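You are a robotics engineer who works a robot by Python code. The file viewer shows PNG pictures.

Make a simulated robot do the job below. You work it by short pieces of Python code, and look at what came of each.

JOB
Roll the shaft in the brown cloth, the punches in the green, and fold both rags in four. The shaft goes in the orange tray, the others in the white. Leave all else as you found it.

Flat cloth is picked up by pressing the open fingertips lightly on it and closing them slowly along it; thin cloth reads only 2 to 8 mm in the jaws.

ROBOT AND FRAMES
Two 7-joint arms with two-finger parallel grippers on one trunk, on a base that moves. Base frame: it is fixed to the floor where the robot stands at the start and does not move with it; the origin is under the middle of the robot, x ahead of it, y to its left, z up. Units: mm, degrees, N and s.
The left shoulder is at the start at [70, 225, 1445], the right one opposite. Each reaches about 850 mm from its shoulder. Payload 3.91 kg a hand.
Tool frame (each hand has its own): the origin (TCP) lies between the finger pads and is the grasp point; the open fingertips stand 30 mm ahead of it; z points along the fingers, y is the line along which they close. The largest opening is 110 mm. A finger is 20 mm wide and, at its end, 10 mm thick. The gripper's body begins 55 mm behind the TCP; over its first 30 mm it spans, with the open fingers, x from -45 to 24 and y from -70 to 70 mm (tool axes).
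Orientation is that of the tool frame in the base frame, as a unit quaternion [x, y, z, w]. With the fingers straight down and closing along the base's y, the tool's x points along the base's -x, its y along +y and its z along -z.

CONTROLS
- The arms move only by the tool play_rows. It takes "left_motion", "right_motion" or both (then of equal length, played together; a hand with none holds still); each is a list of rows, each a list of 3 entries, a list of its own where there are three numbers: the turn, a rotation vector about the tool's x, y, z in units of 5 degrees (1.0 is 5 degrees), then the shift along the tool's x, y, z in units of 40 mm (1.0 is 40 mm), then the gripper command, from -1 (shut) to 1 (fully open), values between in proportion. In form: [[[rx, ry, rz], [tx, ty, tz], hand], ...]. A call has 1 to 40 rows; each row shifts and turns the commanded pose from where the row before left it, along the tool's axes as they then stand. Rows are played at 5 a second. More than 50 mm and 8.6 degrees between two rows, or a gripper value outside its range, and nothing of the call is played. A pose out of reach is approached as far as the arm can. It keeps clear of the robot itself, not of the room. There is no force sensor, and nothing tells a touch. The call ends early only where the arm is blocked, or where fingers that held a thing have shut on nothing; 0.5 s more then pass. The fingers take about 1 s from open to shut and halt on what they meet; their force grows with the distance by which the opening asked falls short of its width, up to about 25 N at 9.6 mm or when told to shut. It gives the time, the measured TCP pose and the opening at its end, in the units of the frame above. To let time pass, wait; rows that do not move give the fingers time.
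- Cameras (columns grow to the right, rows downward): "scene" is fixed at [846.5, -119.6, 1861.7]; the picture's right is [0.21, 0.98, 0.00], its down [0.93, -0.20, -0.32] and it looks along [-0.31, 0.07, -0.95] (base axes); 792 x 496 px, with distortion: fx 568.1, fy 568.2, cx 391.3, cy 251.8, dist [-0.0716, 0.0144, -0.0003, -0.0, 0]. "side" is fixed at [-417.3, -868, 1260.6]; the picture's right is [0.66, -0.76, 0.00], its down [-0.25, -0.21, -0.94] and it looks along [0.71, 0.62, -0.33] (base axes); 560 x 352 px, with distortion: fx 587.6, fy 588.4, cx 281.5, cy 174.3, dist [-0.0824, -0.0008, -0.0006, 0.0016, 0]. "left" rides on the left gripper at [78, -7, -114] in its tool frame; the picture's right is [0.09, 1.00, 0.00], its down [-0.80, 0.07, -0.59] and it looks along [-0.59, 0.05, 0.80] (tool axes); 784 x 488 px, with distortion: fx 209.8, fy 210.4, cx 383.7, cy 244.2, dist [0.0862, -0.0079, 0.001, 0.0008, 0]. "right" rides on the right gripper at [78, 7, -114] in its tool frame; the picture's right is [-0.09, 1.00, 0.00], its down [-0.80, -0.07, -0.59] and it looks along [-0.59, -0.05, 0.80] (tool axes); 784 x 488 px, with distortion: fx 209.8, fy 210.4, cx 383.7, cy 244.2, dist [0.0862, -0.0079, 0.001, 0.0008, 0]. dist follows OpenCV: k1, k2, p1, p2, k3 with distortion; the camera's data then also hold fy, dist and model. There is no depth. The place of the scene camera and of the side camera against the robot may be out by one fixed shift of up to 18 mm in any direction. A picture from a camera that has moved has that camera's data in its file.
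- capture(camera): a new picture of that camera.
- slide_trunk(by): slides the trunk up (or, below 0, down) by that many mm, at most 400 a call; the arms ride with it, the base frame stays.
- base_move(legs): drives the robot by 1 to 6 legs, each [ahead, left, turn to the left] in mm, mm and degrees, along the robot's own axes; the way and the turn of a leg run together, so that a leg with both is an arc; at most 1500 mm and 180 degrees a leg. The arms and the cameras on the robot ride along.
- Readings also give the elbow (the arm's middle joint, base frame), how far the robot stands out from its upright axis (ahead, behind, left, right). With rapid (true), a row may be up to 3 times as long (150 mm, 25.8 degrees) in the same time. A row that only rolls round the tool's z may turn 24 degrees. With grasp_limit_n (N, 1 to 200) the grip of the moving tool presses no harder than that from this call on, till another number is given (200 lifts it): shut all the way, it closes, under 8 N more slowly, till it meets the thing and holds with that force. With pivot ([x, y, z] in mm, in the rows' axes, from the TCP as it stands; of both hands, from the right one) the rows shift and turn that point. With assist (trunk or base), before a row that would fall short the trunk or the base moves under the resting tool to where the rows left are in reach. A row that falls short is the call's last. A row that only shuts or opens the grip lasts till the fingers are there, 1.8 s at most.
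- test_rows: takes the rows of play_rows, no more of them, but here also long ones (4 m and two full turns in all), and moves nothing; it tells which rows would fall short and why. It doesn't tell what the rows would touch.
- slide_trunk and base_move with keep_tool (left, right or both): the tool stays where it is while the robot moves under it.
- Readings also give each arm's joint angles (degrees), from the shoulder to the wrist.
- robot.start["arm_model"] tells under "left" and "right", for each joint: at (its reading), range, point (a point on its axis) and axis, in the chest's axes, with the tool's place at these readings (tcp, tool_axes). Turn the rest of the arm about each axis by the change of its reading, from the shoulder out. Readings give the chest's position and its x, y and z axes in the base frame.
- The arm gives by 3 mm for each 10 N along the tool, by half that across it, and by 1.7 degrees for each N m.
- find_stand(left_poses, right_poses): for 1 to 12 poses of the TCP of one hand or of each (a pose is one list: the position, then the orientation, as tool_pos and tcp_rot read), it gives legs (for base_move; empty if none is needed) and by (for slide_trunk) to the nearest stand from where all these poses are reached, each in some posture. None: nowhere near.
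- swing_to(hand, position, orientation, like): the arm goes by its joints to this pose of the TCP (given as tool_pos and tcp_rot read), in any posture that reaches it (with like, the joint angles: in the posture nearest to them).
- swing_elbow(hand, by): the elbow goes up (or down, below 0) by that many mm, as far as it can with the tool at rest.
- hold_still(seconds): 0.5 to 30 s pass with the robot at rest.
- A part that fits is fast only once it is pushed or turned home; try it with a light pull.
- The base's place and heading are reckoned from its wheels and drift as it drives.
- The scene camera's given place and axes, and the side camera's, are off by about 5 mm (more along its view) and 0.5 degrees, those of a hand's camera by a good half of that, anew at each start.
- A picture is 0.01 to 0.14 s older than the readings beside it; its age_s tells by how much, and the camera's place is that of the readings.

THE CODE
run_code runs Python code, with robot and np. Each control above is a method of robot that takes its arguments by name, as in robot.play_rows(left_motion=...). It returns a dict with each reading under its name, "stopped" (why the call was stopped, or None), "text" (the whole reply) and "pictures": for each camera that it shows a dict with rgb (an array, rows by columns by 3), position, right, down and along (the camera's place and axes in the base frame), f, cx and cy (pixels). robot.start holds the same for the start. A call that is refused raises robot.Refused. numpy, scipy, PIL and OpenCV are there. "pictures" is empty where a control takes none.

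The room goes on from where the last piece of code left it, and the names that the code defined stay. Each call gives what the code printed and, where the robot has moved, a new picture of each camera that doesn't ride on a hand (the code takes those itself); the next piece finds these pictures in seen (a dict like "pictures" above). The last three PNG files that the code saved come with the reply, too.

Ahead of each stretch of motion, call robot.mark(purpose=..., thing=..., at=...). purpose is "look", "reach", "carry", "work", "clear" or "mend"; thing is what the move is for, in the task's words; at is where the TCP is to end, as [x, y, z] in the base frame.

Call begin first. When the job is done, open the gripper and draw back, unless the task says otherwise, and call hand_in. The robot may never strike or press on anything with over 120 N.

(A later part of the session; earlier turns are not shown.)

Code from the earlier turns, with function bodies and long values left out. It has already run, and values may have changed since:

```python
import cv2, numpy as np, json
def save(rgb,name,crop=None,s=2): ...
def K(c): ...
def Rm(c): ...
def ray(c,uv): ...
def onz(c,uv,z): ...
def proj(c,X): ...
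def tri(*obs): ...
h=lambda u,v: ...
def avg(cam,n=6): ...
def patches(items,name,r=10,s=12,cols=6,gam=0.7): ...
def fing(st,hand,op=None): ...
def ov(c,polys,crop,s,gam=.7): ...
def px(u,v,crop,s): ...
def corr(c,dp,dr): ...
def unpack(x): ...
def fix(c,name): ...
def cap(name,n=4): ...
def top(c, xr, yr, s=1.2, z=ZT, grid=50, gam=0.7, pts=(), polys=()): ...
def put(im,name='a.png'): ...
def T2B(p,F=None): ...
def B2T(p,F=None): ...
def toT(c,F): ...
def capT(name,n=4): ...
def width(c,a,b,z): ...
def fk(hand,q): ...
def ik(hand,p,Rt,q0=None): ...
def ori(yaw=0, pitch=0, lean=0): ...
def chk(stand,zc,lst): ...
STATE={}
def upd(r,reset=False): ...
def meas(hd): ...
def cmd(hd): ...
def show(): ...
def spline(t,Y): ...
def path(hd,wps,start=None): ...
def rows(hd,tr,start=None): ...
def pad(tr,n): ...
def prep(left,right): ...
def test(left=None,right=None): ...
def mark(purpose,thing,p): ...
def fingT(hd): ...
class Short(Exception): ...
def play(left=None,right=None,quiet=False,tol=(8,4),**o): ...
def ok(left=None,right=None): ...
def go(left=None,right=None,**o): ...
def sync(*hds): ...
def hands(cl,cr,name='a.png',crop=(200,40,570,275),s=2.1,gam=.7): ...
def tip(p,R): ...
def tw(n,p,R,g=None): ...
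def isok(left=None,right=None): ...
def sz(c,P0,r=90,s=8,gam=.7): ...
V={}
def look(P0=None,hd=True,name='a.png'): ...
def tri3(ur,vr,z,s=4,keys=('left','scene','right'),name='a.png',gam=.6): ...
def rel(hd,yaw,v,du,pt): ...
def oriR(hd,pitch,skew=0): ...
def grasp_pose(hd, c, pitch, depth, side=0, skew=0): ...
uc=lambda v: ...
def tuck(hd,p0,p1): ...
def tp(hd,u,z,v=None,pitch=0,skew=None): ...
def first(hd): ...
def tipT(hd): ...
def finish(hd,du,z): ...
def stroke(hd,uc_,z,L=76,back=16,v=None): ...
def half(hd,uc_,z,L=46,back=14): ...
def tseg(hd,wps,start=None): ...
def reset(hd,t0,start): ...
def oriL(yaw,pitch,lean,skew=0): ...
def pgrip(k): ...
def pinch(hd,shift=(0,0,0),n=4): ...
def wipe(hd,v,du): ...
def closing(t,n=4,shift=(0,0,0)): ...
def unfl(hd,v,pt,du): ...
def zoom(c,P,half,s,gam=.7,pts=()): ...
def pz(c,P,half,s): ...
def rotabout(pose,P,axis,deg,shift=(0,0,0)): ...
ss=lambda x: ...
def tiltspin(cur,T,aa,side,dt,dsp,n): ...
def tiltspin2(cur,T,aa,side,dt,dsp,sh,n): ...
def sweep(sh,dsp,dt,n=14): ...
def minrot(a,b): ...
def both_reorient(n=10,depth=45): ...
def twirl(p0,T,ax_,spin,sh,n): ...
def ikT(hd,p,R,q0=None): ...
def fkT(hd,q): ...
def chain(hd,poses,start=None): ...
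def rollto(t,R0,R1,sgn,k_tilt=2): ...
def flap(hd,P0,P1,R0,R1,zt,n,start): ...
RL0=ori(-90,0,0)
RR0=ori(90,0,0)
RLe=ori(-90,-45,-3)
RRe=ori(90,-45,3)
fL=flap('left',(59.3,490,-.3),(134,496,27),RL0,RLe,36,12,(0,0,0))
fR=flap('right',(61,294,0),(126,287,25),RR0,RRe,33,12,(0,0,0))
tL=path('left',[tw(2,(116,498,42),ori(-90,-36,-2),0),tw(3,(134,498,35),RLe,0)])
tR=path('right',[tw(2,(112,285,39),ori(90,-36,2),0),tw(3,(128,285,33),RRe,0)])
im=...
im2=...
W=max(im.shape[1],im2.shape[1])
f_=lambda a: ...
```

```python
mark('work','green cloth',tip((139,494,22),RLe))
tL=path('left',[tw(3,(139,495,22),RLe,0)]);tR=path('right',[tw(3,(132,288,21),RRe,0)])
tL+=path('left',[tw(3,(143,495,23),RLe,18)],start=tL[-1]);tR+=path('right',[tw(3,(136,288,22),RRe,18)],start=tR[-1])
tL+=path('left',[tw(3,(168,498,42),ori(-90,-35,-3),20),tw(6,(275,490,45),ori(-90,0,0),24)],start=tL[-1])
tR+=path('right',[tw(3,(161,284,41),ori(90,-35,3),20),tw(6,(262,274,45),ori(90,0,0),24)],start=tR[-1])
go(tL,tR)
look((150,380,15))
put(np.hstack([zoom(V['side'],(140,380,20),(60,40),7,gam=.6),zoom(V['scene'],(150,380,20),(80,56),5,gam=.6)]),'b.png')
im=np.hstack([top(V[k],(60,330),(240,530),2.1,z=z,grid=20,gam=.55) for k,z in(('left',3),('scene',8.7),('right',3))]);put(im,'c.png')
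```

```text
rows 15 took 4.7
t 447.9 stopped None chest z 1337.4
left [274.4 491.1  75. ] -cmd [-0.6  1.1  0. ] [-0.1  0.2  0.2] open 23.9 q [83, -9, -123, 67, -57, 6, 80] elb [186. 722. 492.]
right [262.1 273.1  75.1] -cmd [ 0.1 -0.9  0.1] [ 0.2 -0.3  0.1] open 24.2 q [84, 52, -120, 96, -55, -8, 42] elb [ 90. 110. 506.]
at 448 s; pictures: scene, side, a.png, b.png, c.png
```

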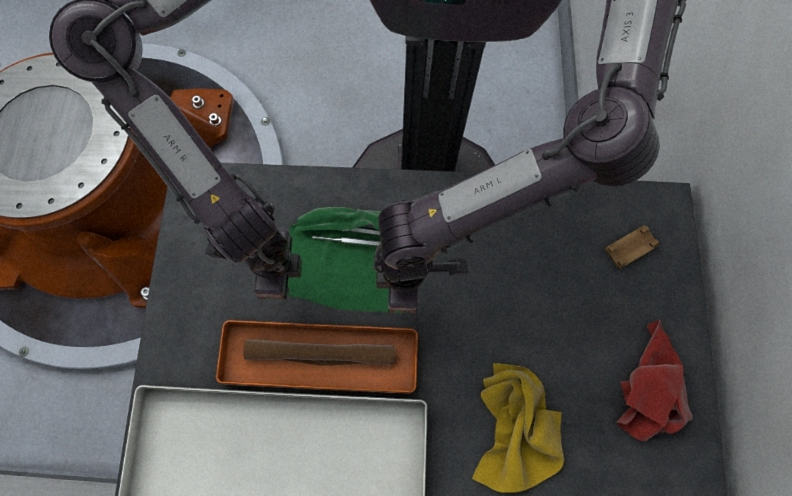

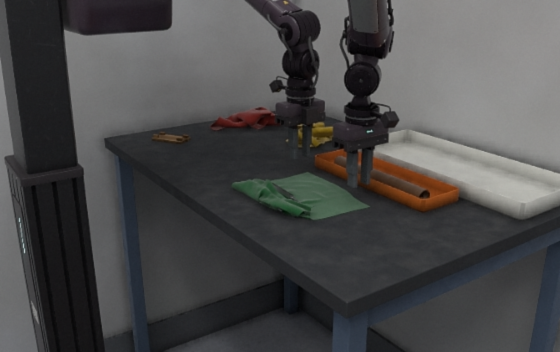

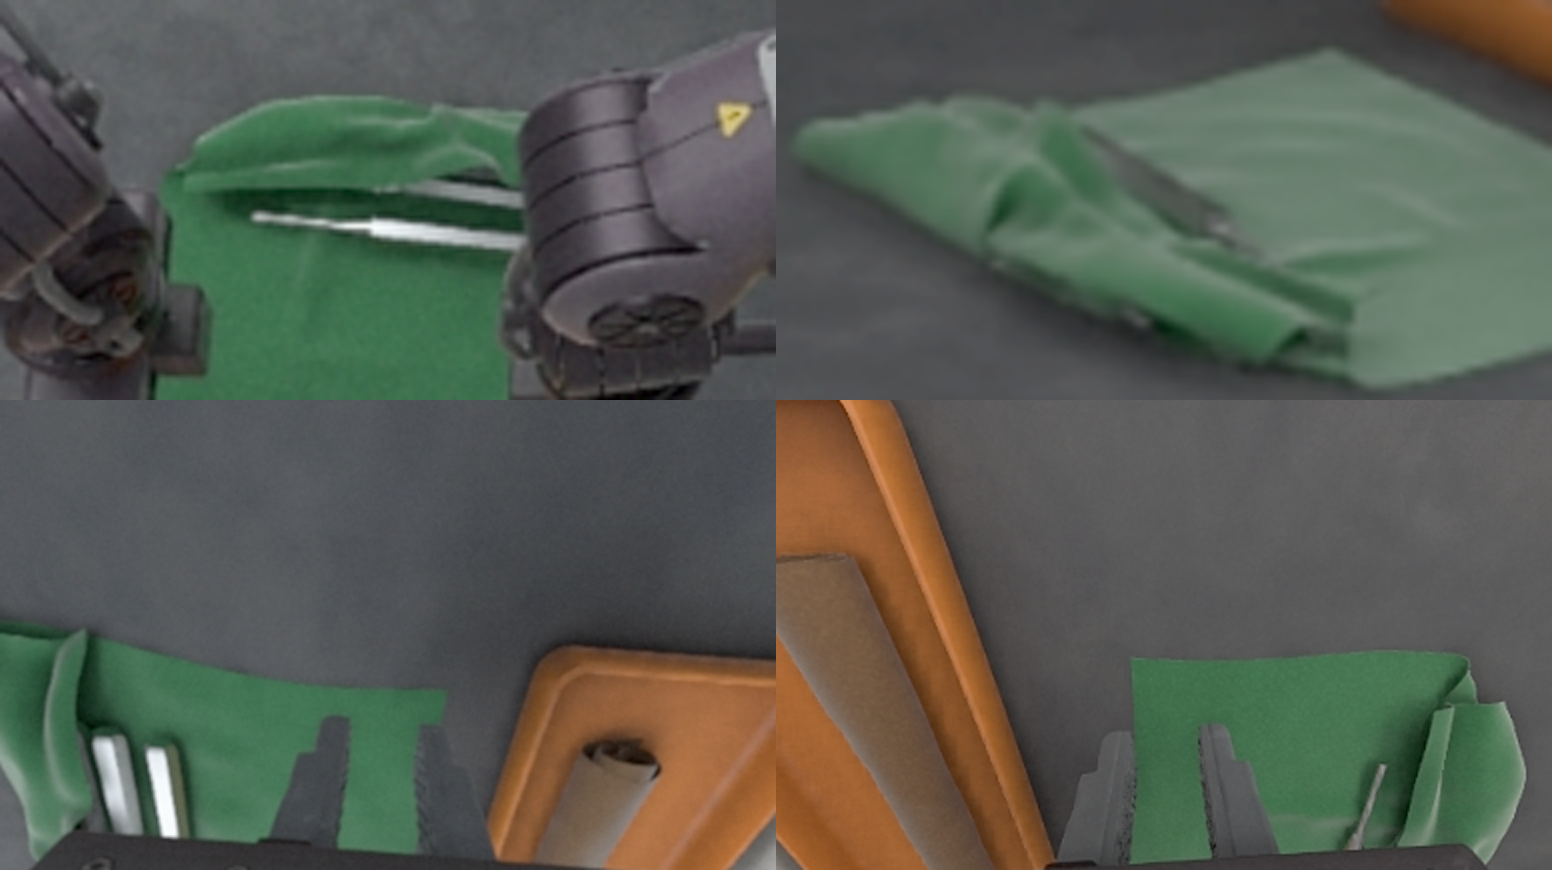

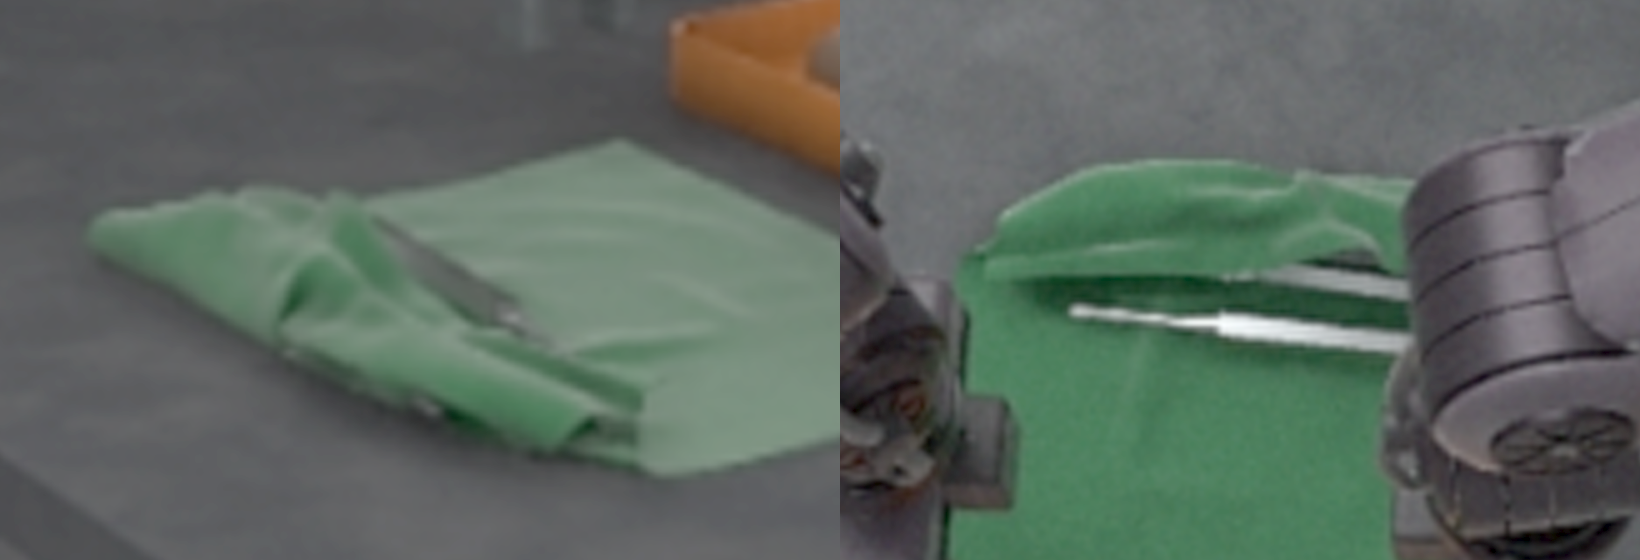

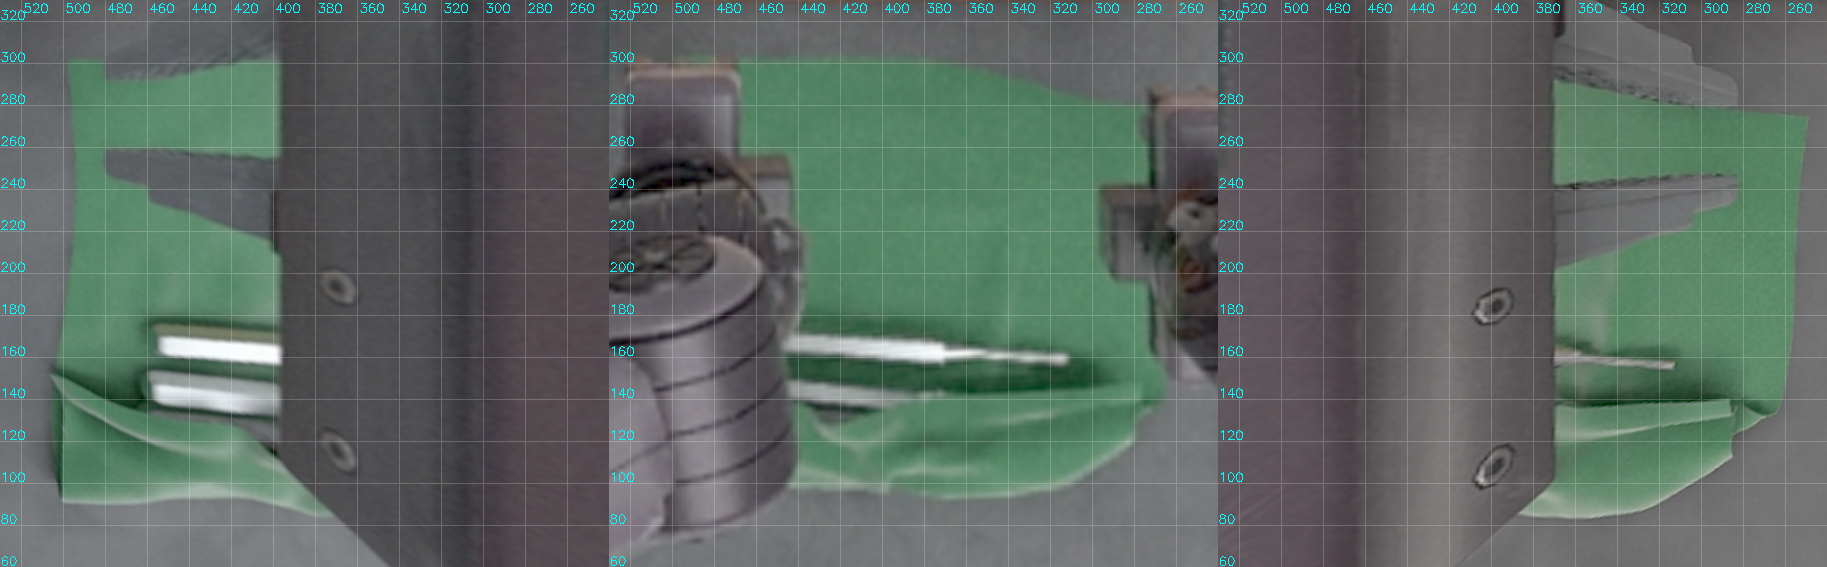

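```python
RLk=oriL(-90,0,-14,-6);RRk=oriL(90,0,26,-4)
mark('mend','punches',tip((163,388,34),RRk))
tL=path('left',[tw(7,(135,462,52),RLk,56)])
tR=path('right',[tw(7,(164,378,36),RRk,22)])
go(tL,tR)
look((135,400,15))
im=np.hstack([top(V[k],(70,200),(290,500),2.9,z=z,grid=20,gam=.55) for k,z in(('left',8.7),('scene',8.7),('right',8.7))])
im2=np.hstack([zoom(V['left'],(135,450,12),(75,50),6,gam=.5),zoom(V['right'],(140,350,12),(75,50),6,gam=.5)])
W=max(im.shape[1],im2.shape[1]);f_=lambda a:np.pad(a,((0,0),(0,W-a.shape[1]),(0,0)))
put(np.vstack([f_(im),f_(im2)]),'c.png')
```

```text
rows 7 took 1.9
t 449.8 stopped None chest z 1335.8
left [134.2 469.7  82. ] -cmd [-1.5  0.4  0.9] [ 0.1 -0.  -0.1] open 56.1 q [81, 2, -121, 99, -46, -13, 86] elb [191. 780. 479.]
right [162.4 363.7  62.7] -cmd [-0.6 -1.1 -0.3] [ 0.2 -0.2  0. ] open 21.2 q [73, 66, -121, 112, -30, -3, 39] elb [ 25.  69. 485.]
at 450 s; pictures: scene, side, a.png, c.png
```

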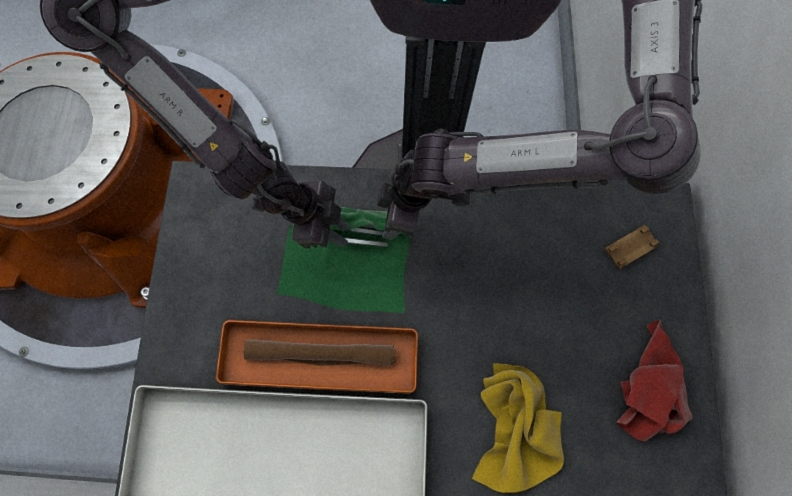

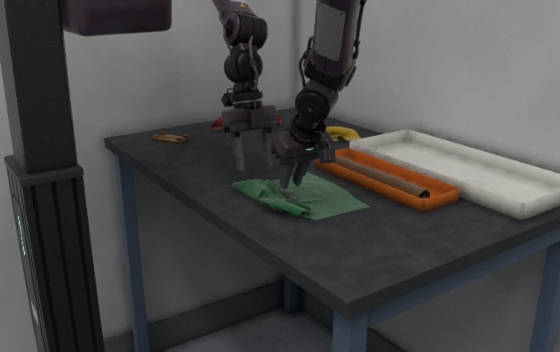

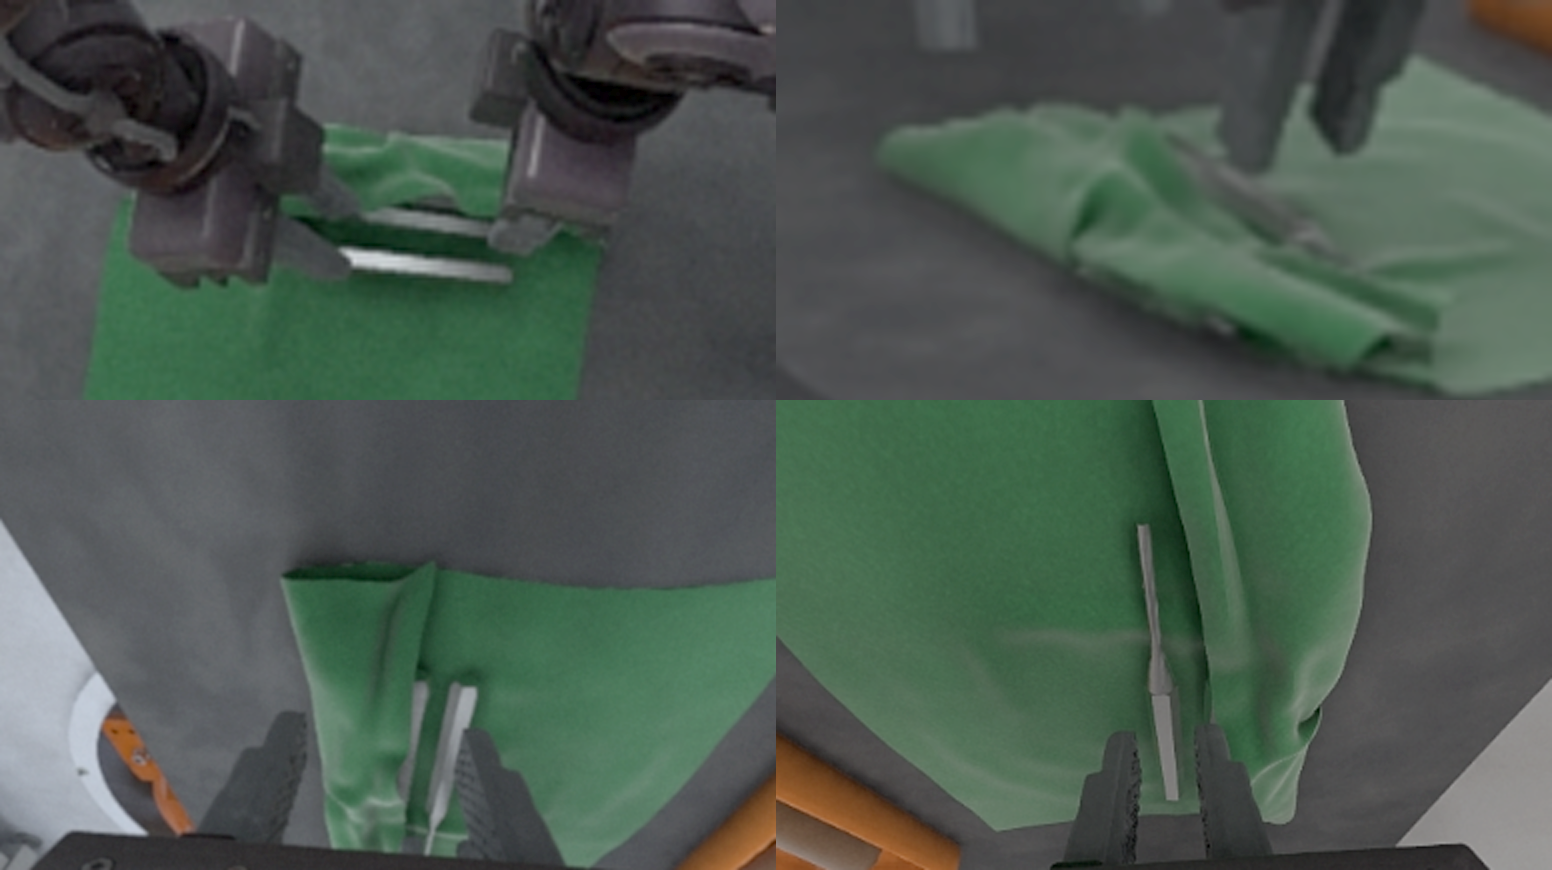

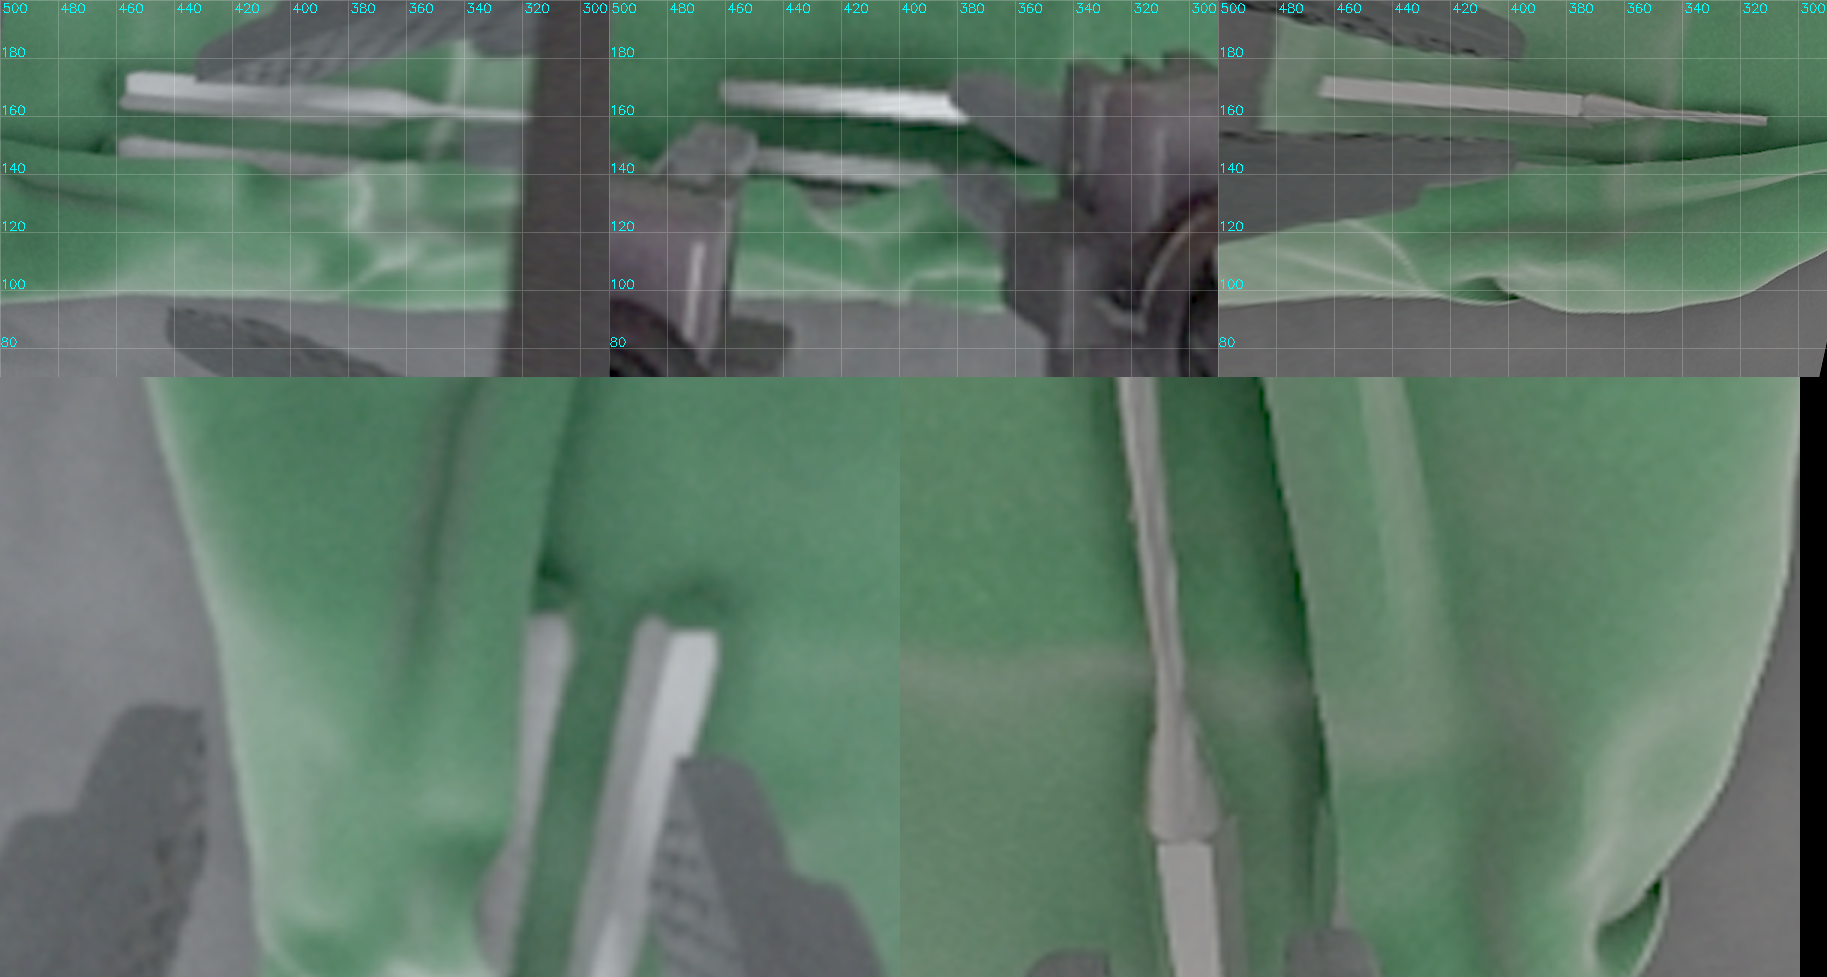

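```python
Z=[('left',(135,495,12),(50,40),6),('right',(130,285,10),(60,48),5),('side',(130,290,10),(30,24),10),('side',(130,495,12),(30,24),10),('scene',(130,495,12),(30,24),10),('scene',(130,285,12),(30,24),10)]
ims=[zoom(V[k],P,h_,s,gam=.55) for k,P,h_,s in Z]
put(np.vstack([np.hstack(ims[:3]),np.hstack(ims[3:])]),'a.png')
put(np.vstack([ov(V[k],[],(100,0,690,300),2) for k in('right','left')]),'b.png')
```

```text
at 450 s; pictures: a.png, b.png
```

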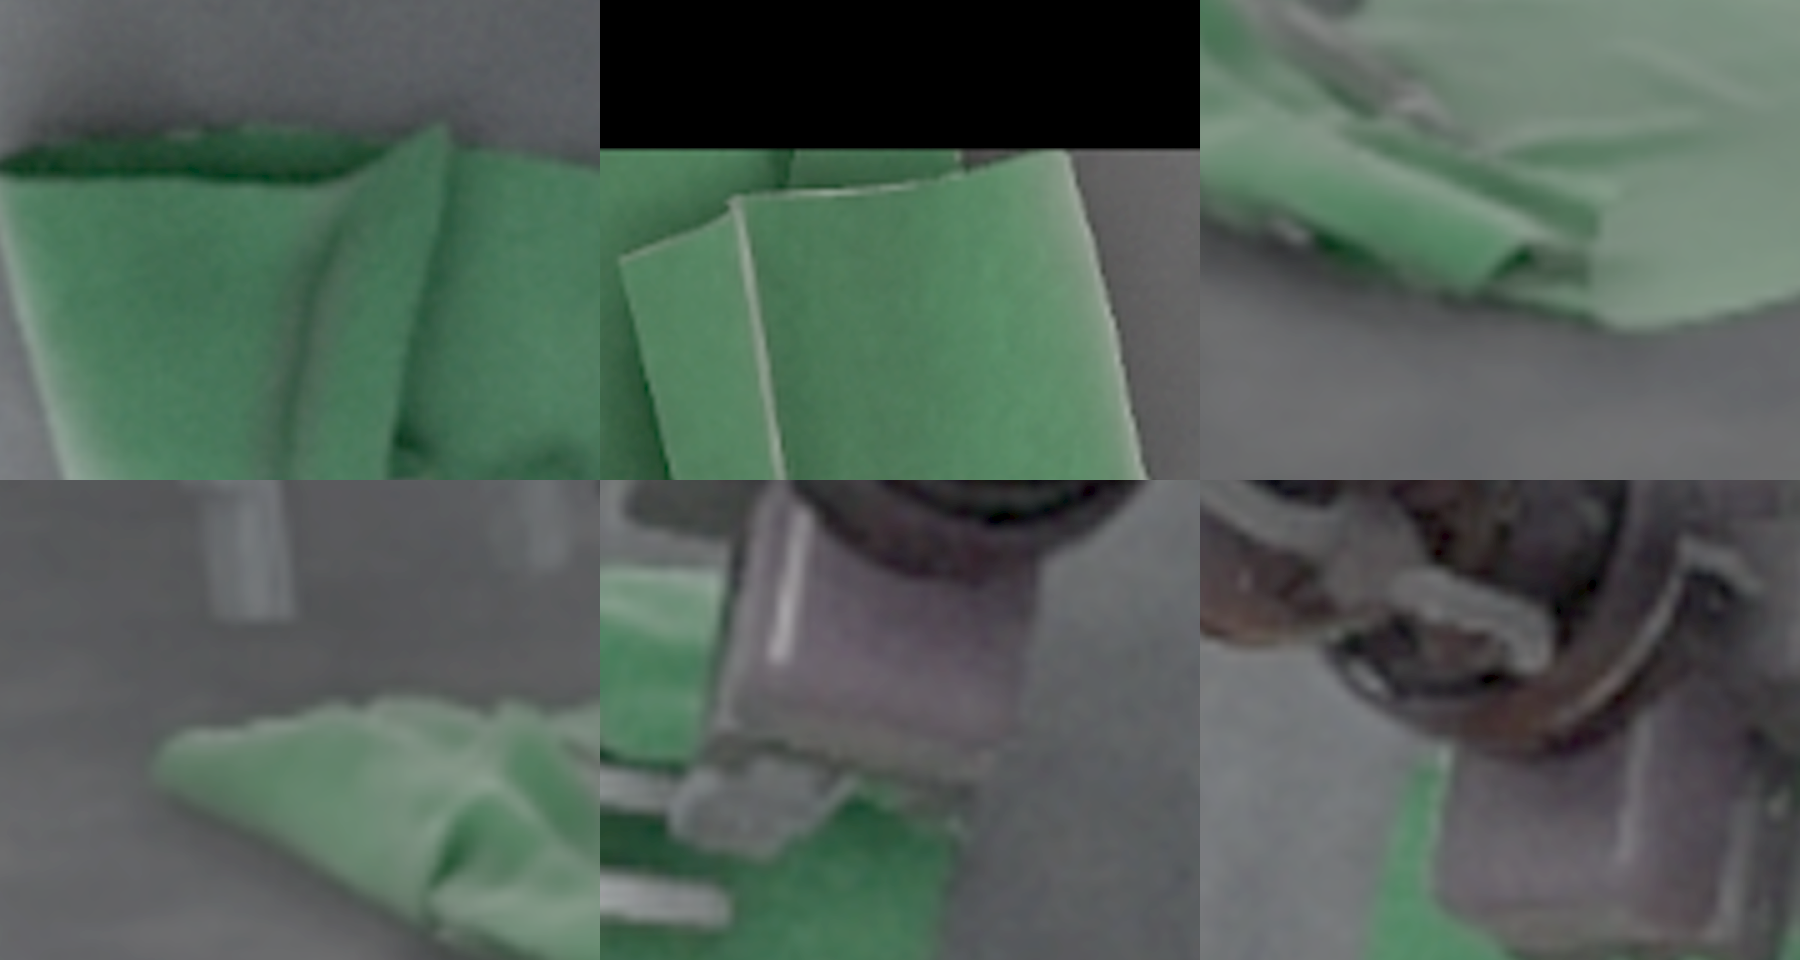

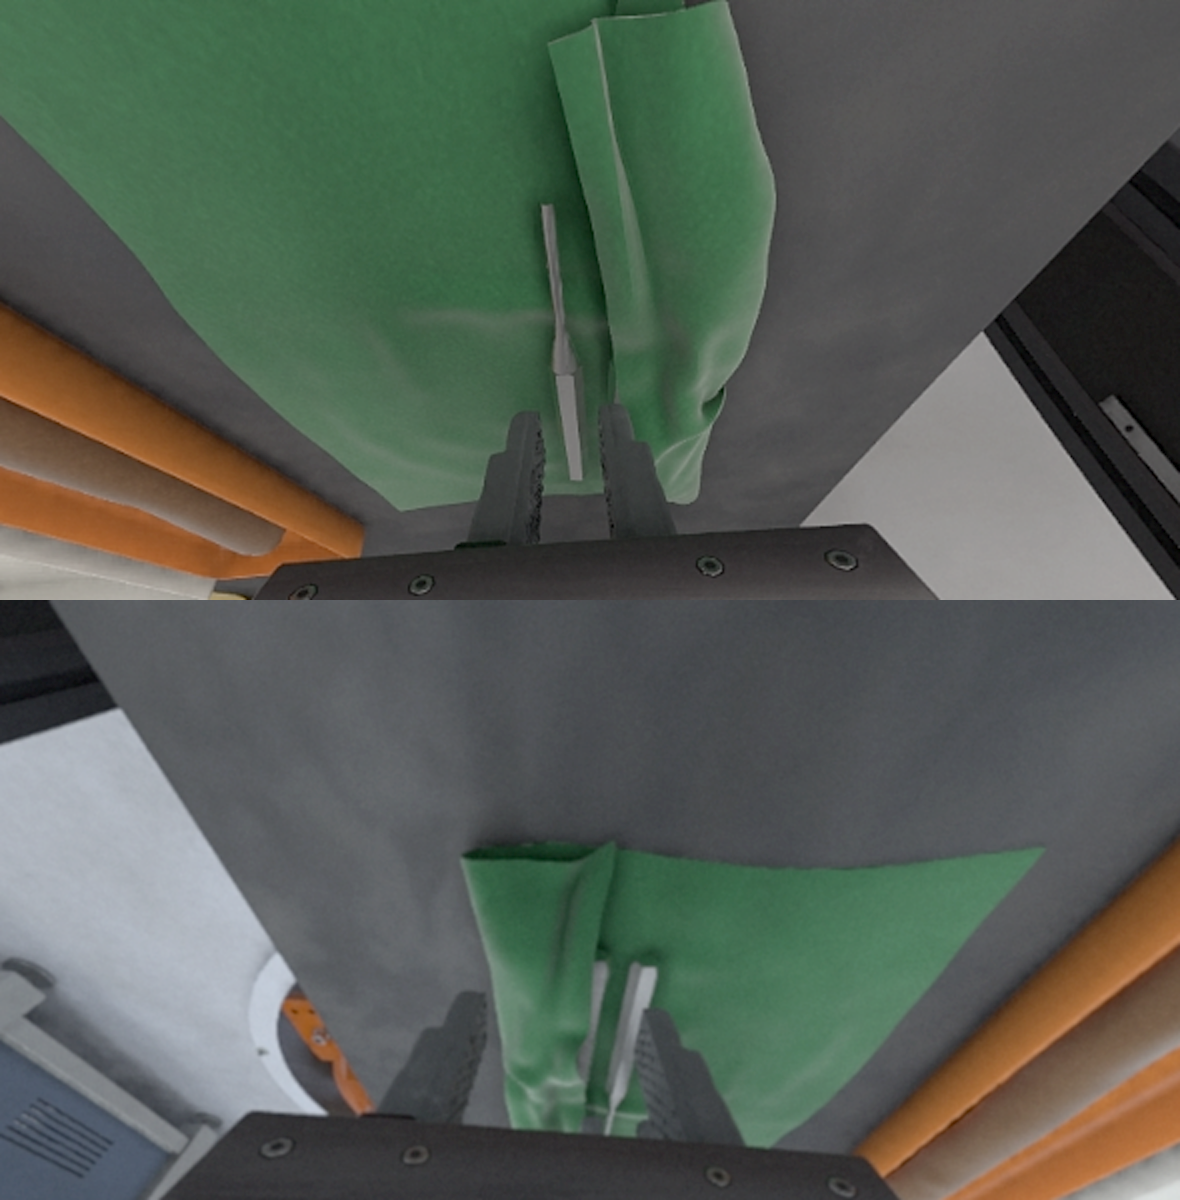

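```python
def zp(i,x,y):
    k,P,h_,s=Z[i];x0,y0=pz(V[k],P,h_,s);return (V[k],(x0+(x-(s-1)/2)/s,y0+(y-(s-1)/2)/s))
print('left corner',tri(zp(0,443,125),zp(4,362,348)))
for z in(3,8,14,20): print(z,[onz(*zp(0,x,y),z).round(1) for x,y in((443,125),(330,185),(5,178),(390,440),(290,440))])
print('right corner',tri(zp(1,22,260),zp(2,398,208)))
print('right crease',tri(zp(1,135,203),zp(2,398,240)))
print('right rear',tri(zp(1,462,150),zp(2,325,243)))
```

```text
left corner (array([150.8, 507.3,  10.3]), [0.6, 0.6])
3 [array([151.8, 505. ,   3. ]), array([138. , 498.5,   3. ]), array([ 96.7, 499.2,   3. ]), array([147.1, 463.1,   3. ]), array([132.1, 463.2,   3. ])]
8 [array([151.4, 506.9,   8. ]), array([138. , 500.6,   8. ]), array([ 98. , 501.2,   8. ]), array([146.8, 466.2,   8. ]), array([132.3, 466.3,   8. ])]
14 [array([151. , 509.2,  14. ]), array([138.1, 503.1,  14. ]), array([ 99.5, 503.7,  14. ]), array([146.6, 470. ,  14. ]), array([132.5, 470. ,  14. ])]
20 [array([150.5, 511.5,  20. ]), array([138.1, 505.6,  20. ]), array([101. , 506.2,  20. ]), array([146.3, 473.7,  20. ]), array([132.8, 473.8,  20. ])]
right corner (array([149.8, 282.1,  17.1]), [3.0, 3.0])
right crease (array([143.5, 279.4,  13.5]), [0.4, 0.4])
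right rear (array([122.5, 277.7,  19.5]), [2.2, 2.2])
at 450 s; pictures: none, as the robot has not moved
```

```python
RLm=ori(-90,0,-8)
mark('mend','green cloth',tip((112,496,48),RLm))
tL=path('left',[tw(4,(146,496,28),RLm,23),tw(3,(146,496.5,6.3),RLm,23)]);tL+=closing(tL,4,(-9,0,0))
go(left=tL)
if 0.8<STATE['left_opening']<9:
    tL=path('left',[tw(3,(135,496.5,27),RLm,0),tw(4,(114,497,47),RLm,0)])
    go(left=tL)
look((135,400,15))
im=np.hstack([top(V[k],(70,200),(290,520),2.6,z=z,grid=20,gam=.55) for k,z in(('left',12),('scene',12),('right',12))])
im2=np.hstack([zoom(V['left'],(135,460,12),(75,50),6,gam=.5),zoom(V['right'],(140,350,12),(75,50),6,gam=.5)])
W=max(im.shape[1],im2.shape[1]);put(np.vstack([f_(im),f_(im2)]),'c.png')
```

```text
rows 12 took 2.6
t 452.4 stopped None chest z 1337.4
left [136.3 501.   36.6] -cmd [-0.7  0.3  0.6] [ 0.2  0.1 -0.1] open 1.6 q [76, 1, -124, 93, -48, -16, 90] elb [185. 773. 456.]
right [162.5 363.5  62.8] -cmd [-0.6 -1.4 -0.2] [ 0.1 -0.2  0. ] open 21.2 q [73, 66, -121, 112, -30, -3, 39] elb [ 26.  69. 486.]
rows 7 took 1.8
t 454.2 stopped None chest z 1337.7
left [112.5 501.6  78. ] -cmd [-1.5  0.4  1.3] [ 0.2  0.2 -0.1] open 1.6 q [80, 2, -121, 103, -53, -17, 97] elb [190. 780. 476.]
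right [162.5 363.5  62.9] -cmd [-0.6 -1.4 -0.1] [ 0.1 -0.2  0. ] open 21.2 q [73, 66, -121, 112, -30, -3, 39] elb [ 26.  69. 486.]
at 454 s; pictures: scene, side, a.png, c.png
```

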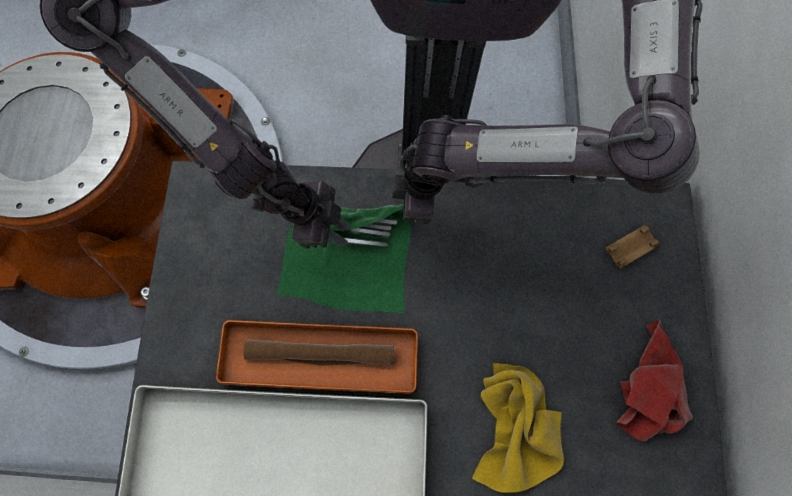

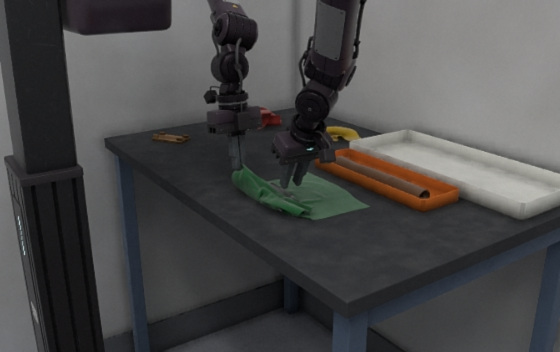

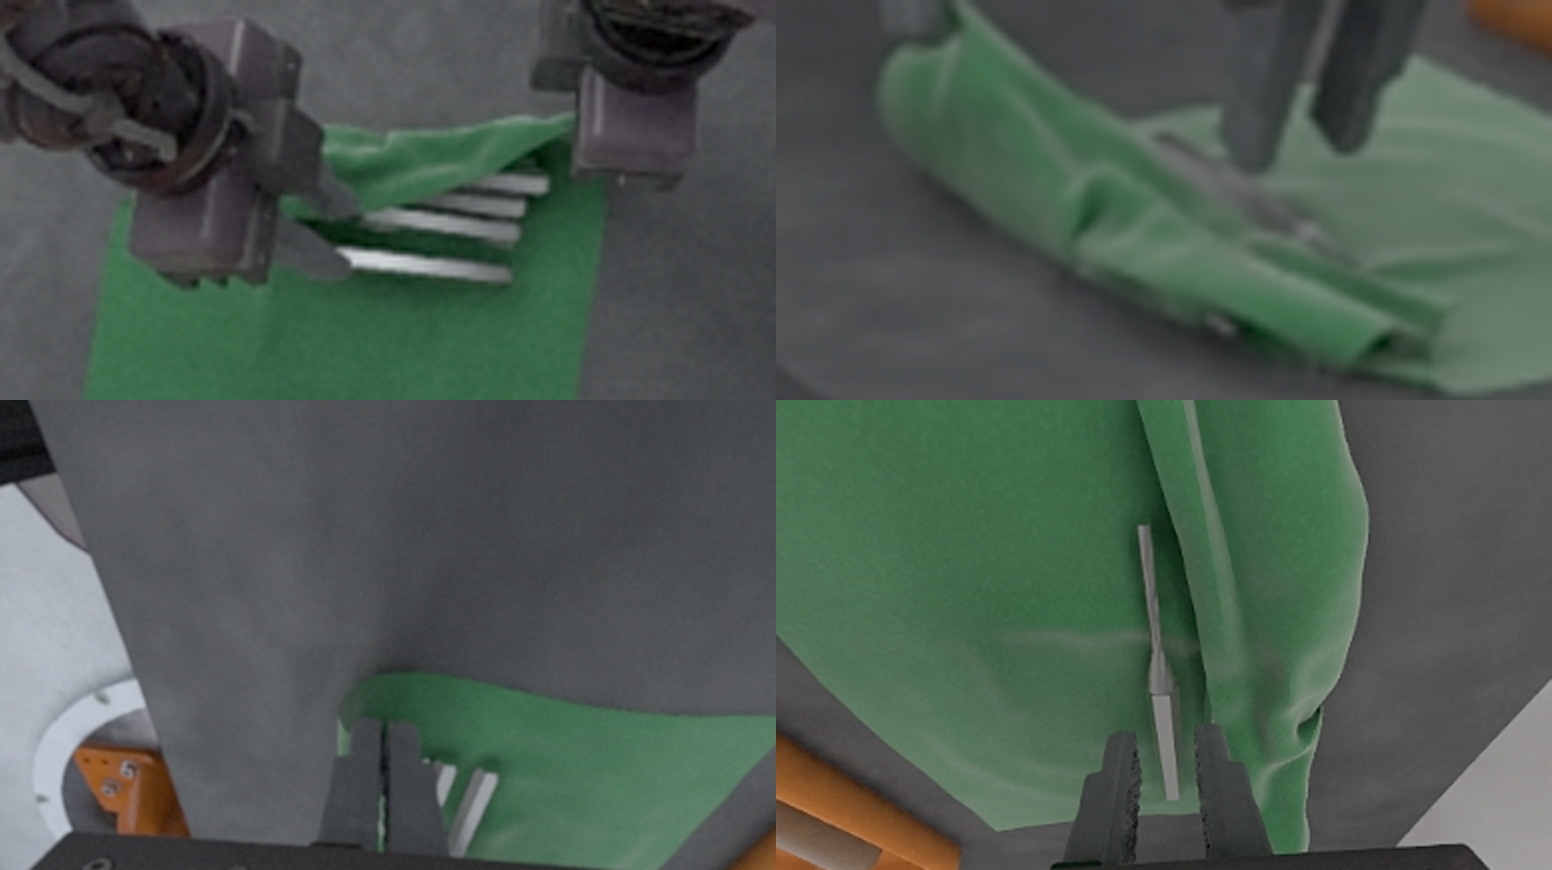

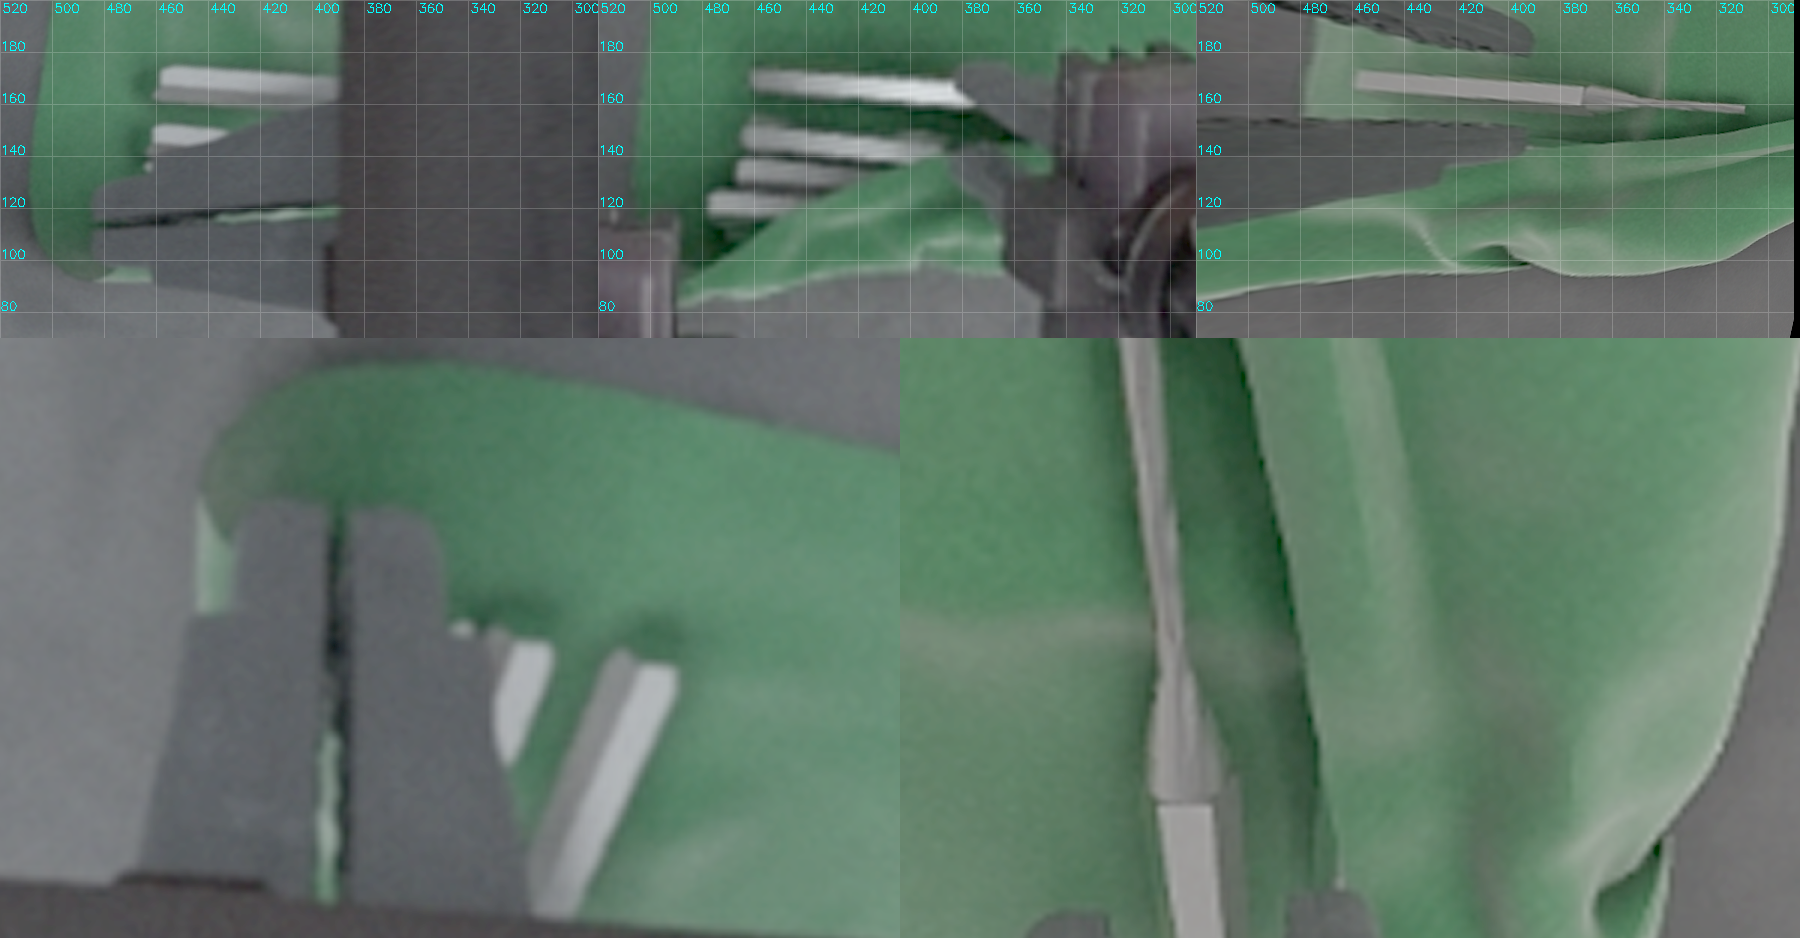

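```python
RLm2=ori(-90,0,-25);RRp=oriL(90,0,15,-4)
mark('reach','punches',tip((171,440,7.4),RRp))
tL=path('left',[tw(5,(112,499,49),RLm2,0)])
tR=path('right',[tw(5,(171.6,438,27),RRp,20),tw(2,(171.7,440.5,16.5),RRp,20),tw(3,(173.9,440.5,7.4),RRp,20)])
tR+=closing(tR,3,(-3,0,0))
go(tL,tR)
look((135,400,15))
im=np.hstack([top(V[k],(70,200),(290,520),2.6,z=z,grid=20,gam=.55) for k,z in(('left',8.7),('scene',8.7),('right',8.7))])
im2=np.hstack([zoom(V['left'],(135,460,12),(75,50),6,gam=.5),zoom(V['right'],(150,400,12),(75,50),6,gam=.5)])
W=max(im.shape[1],im2.shape[1]);put(np.vstack([f_(im),f_(im2)]),'c.png')
```

```text
rows 14 took 3.5
t 457.7 stopped None chest z 1336.5
left [111.  512.4  76.8] -cmd [-1.   0.7  0.6] [ 0.1  0.  -0.1] open 1.6 q [78, 18, -126, 111, -28, -21, 79] elb [179. 863. 467.]
right [169.9 431.9  36.3] -cmd [-0.5 -0.9 -0.1] [ 0.1 -0.   0. ] open 13.1 q [71, 46, -119, 108, -38, -17, 56] elb [102. 133. 455.]
at 458 s; pictures: scene, side, a.png, c.png
```

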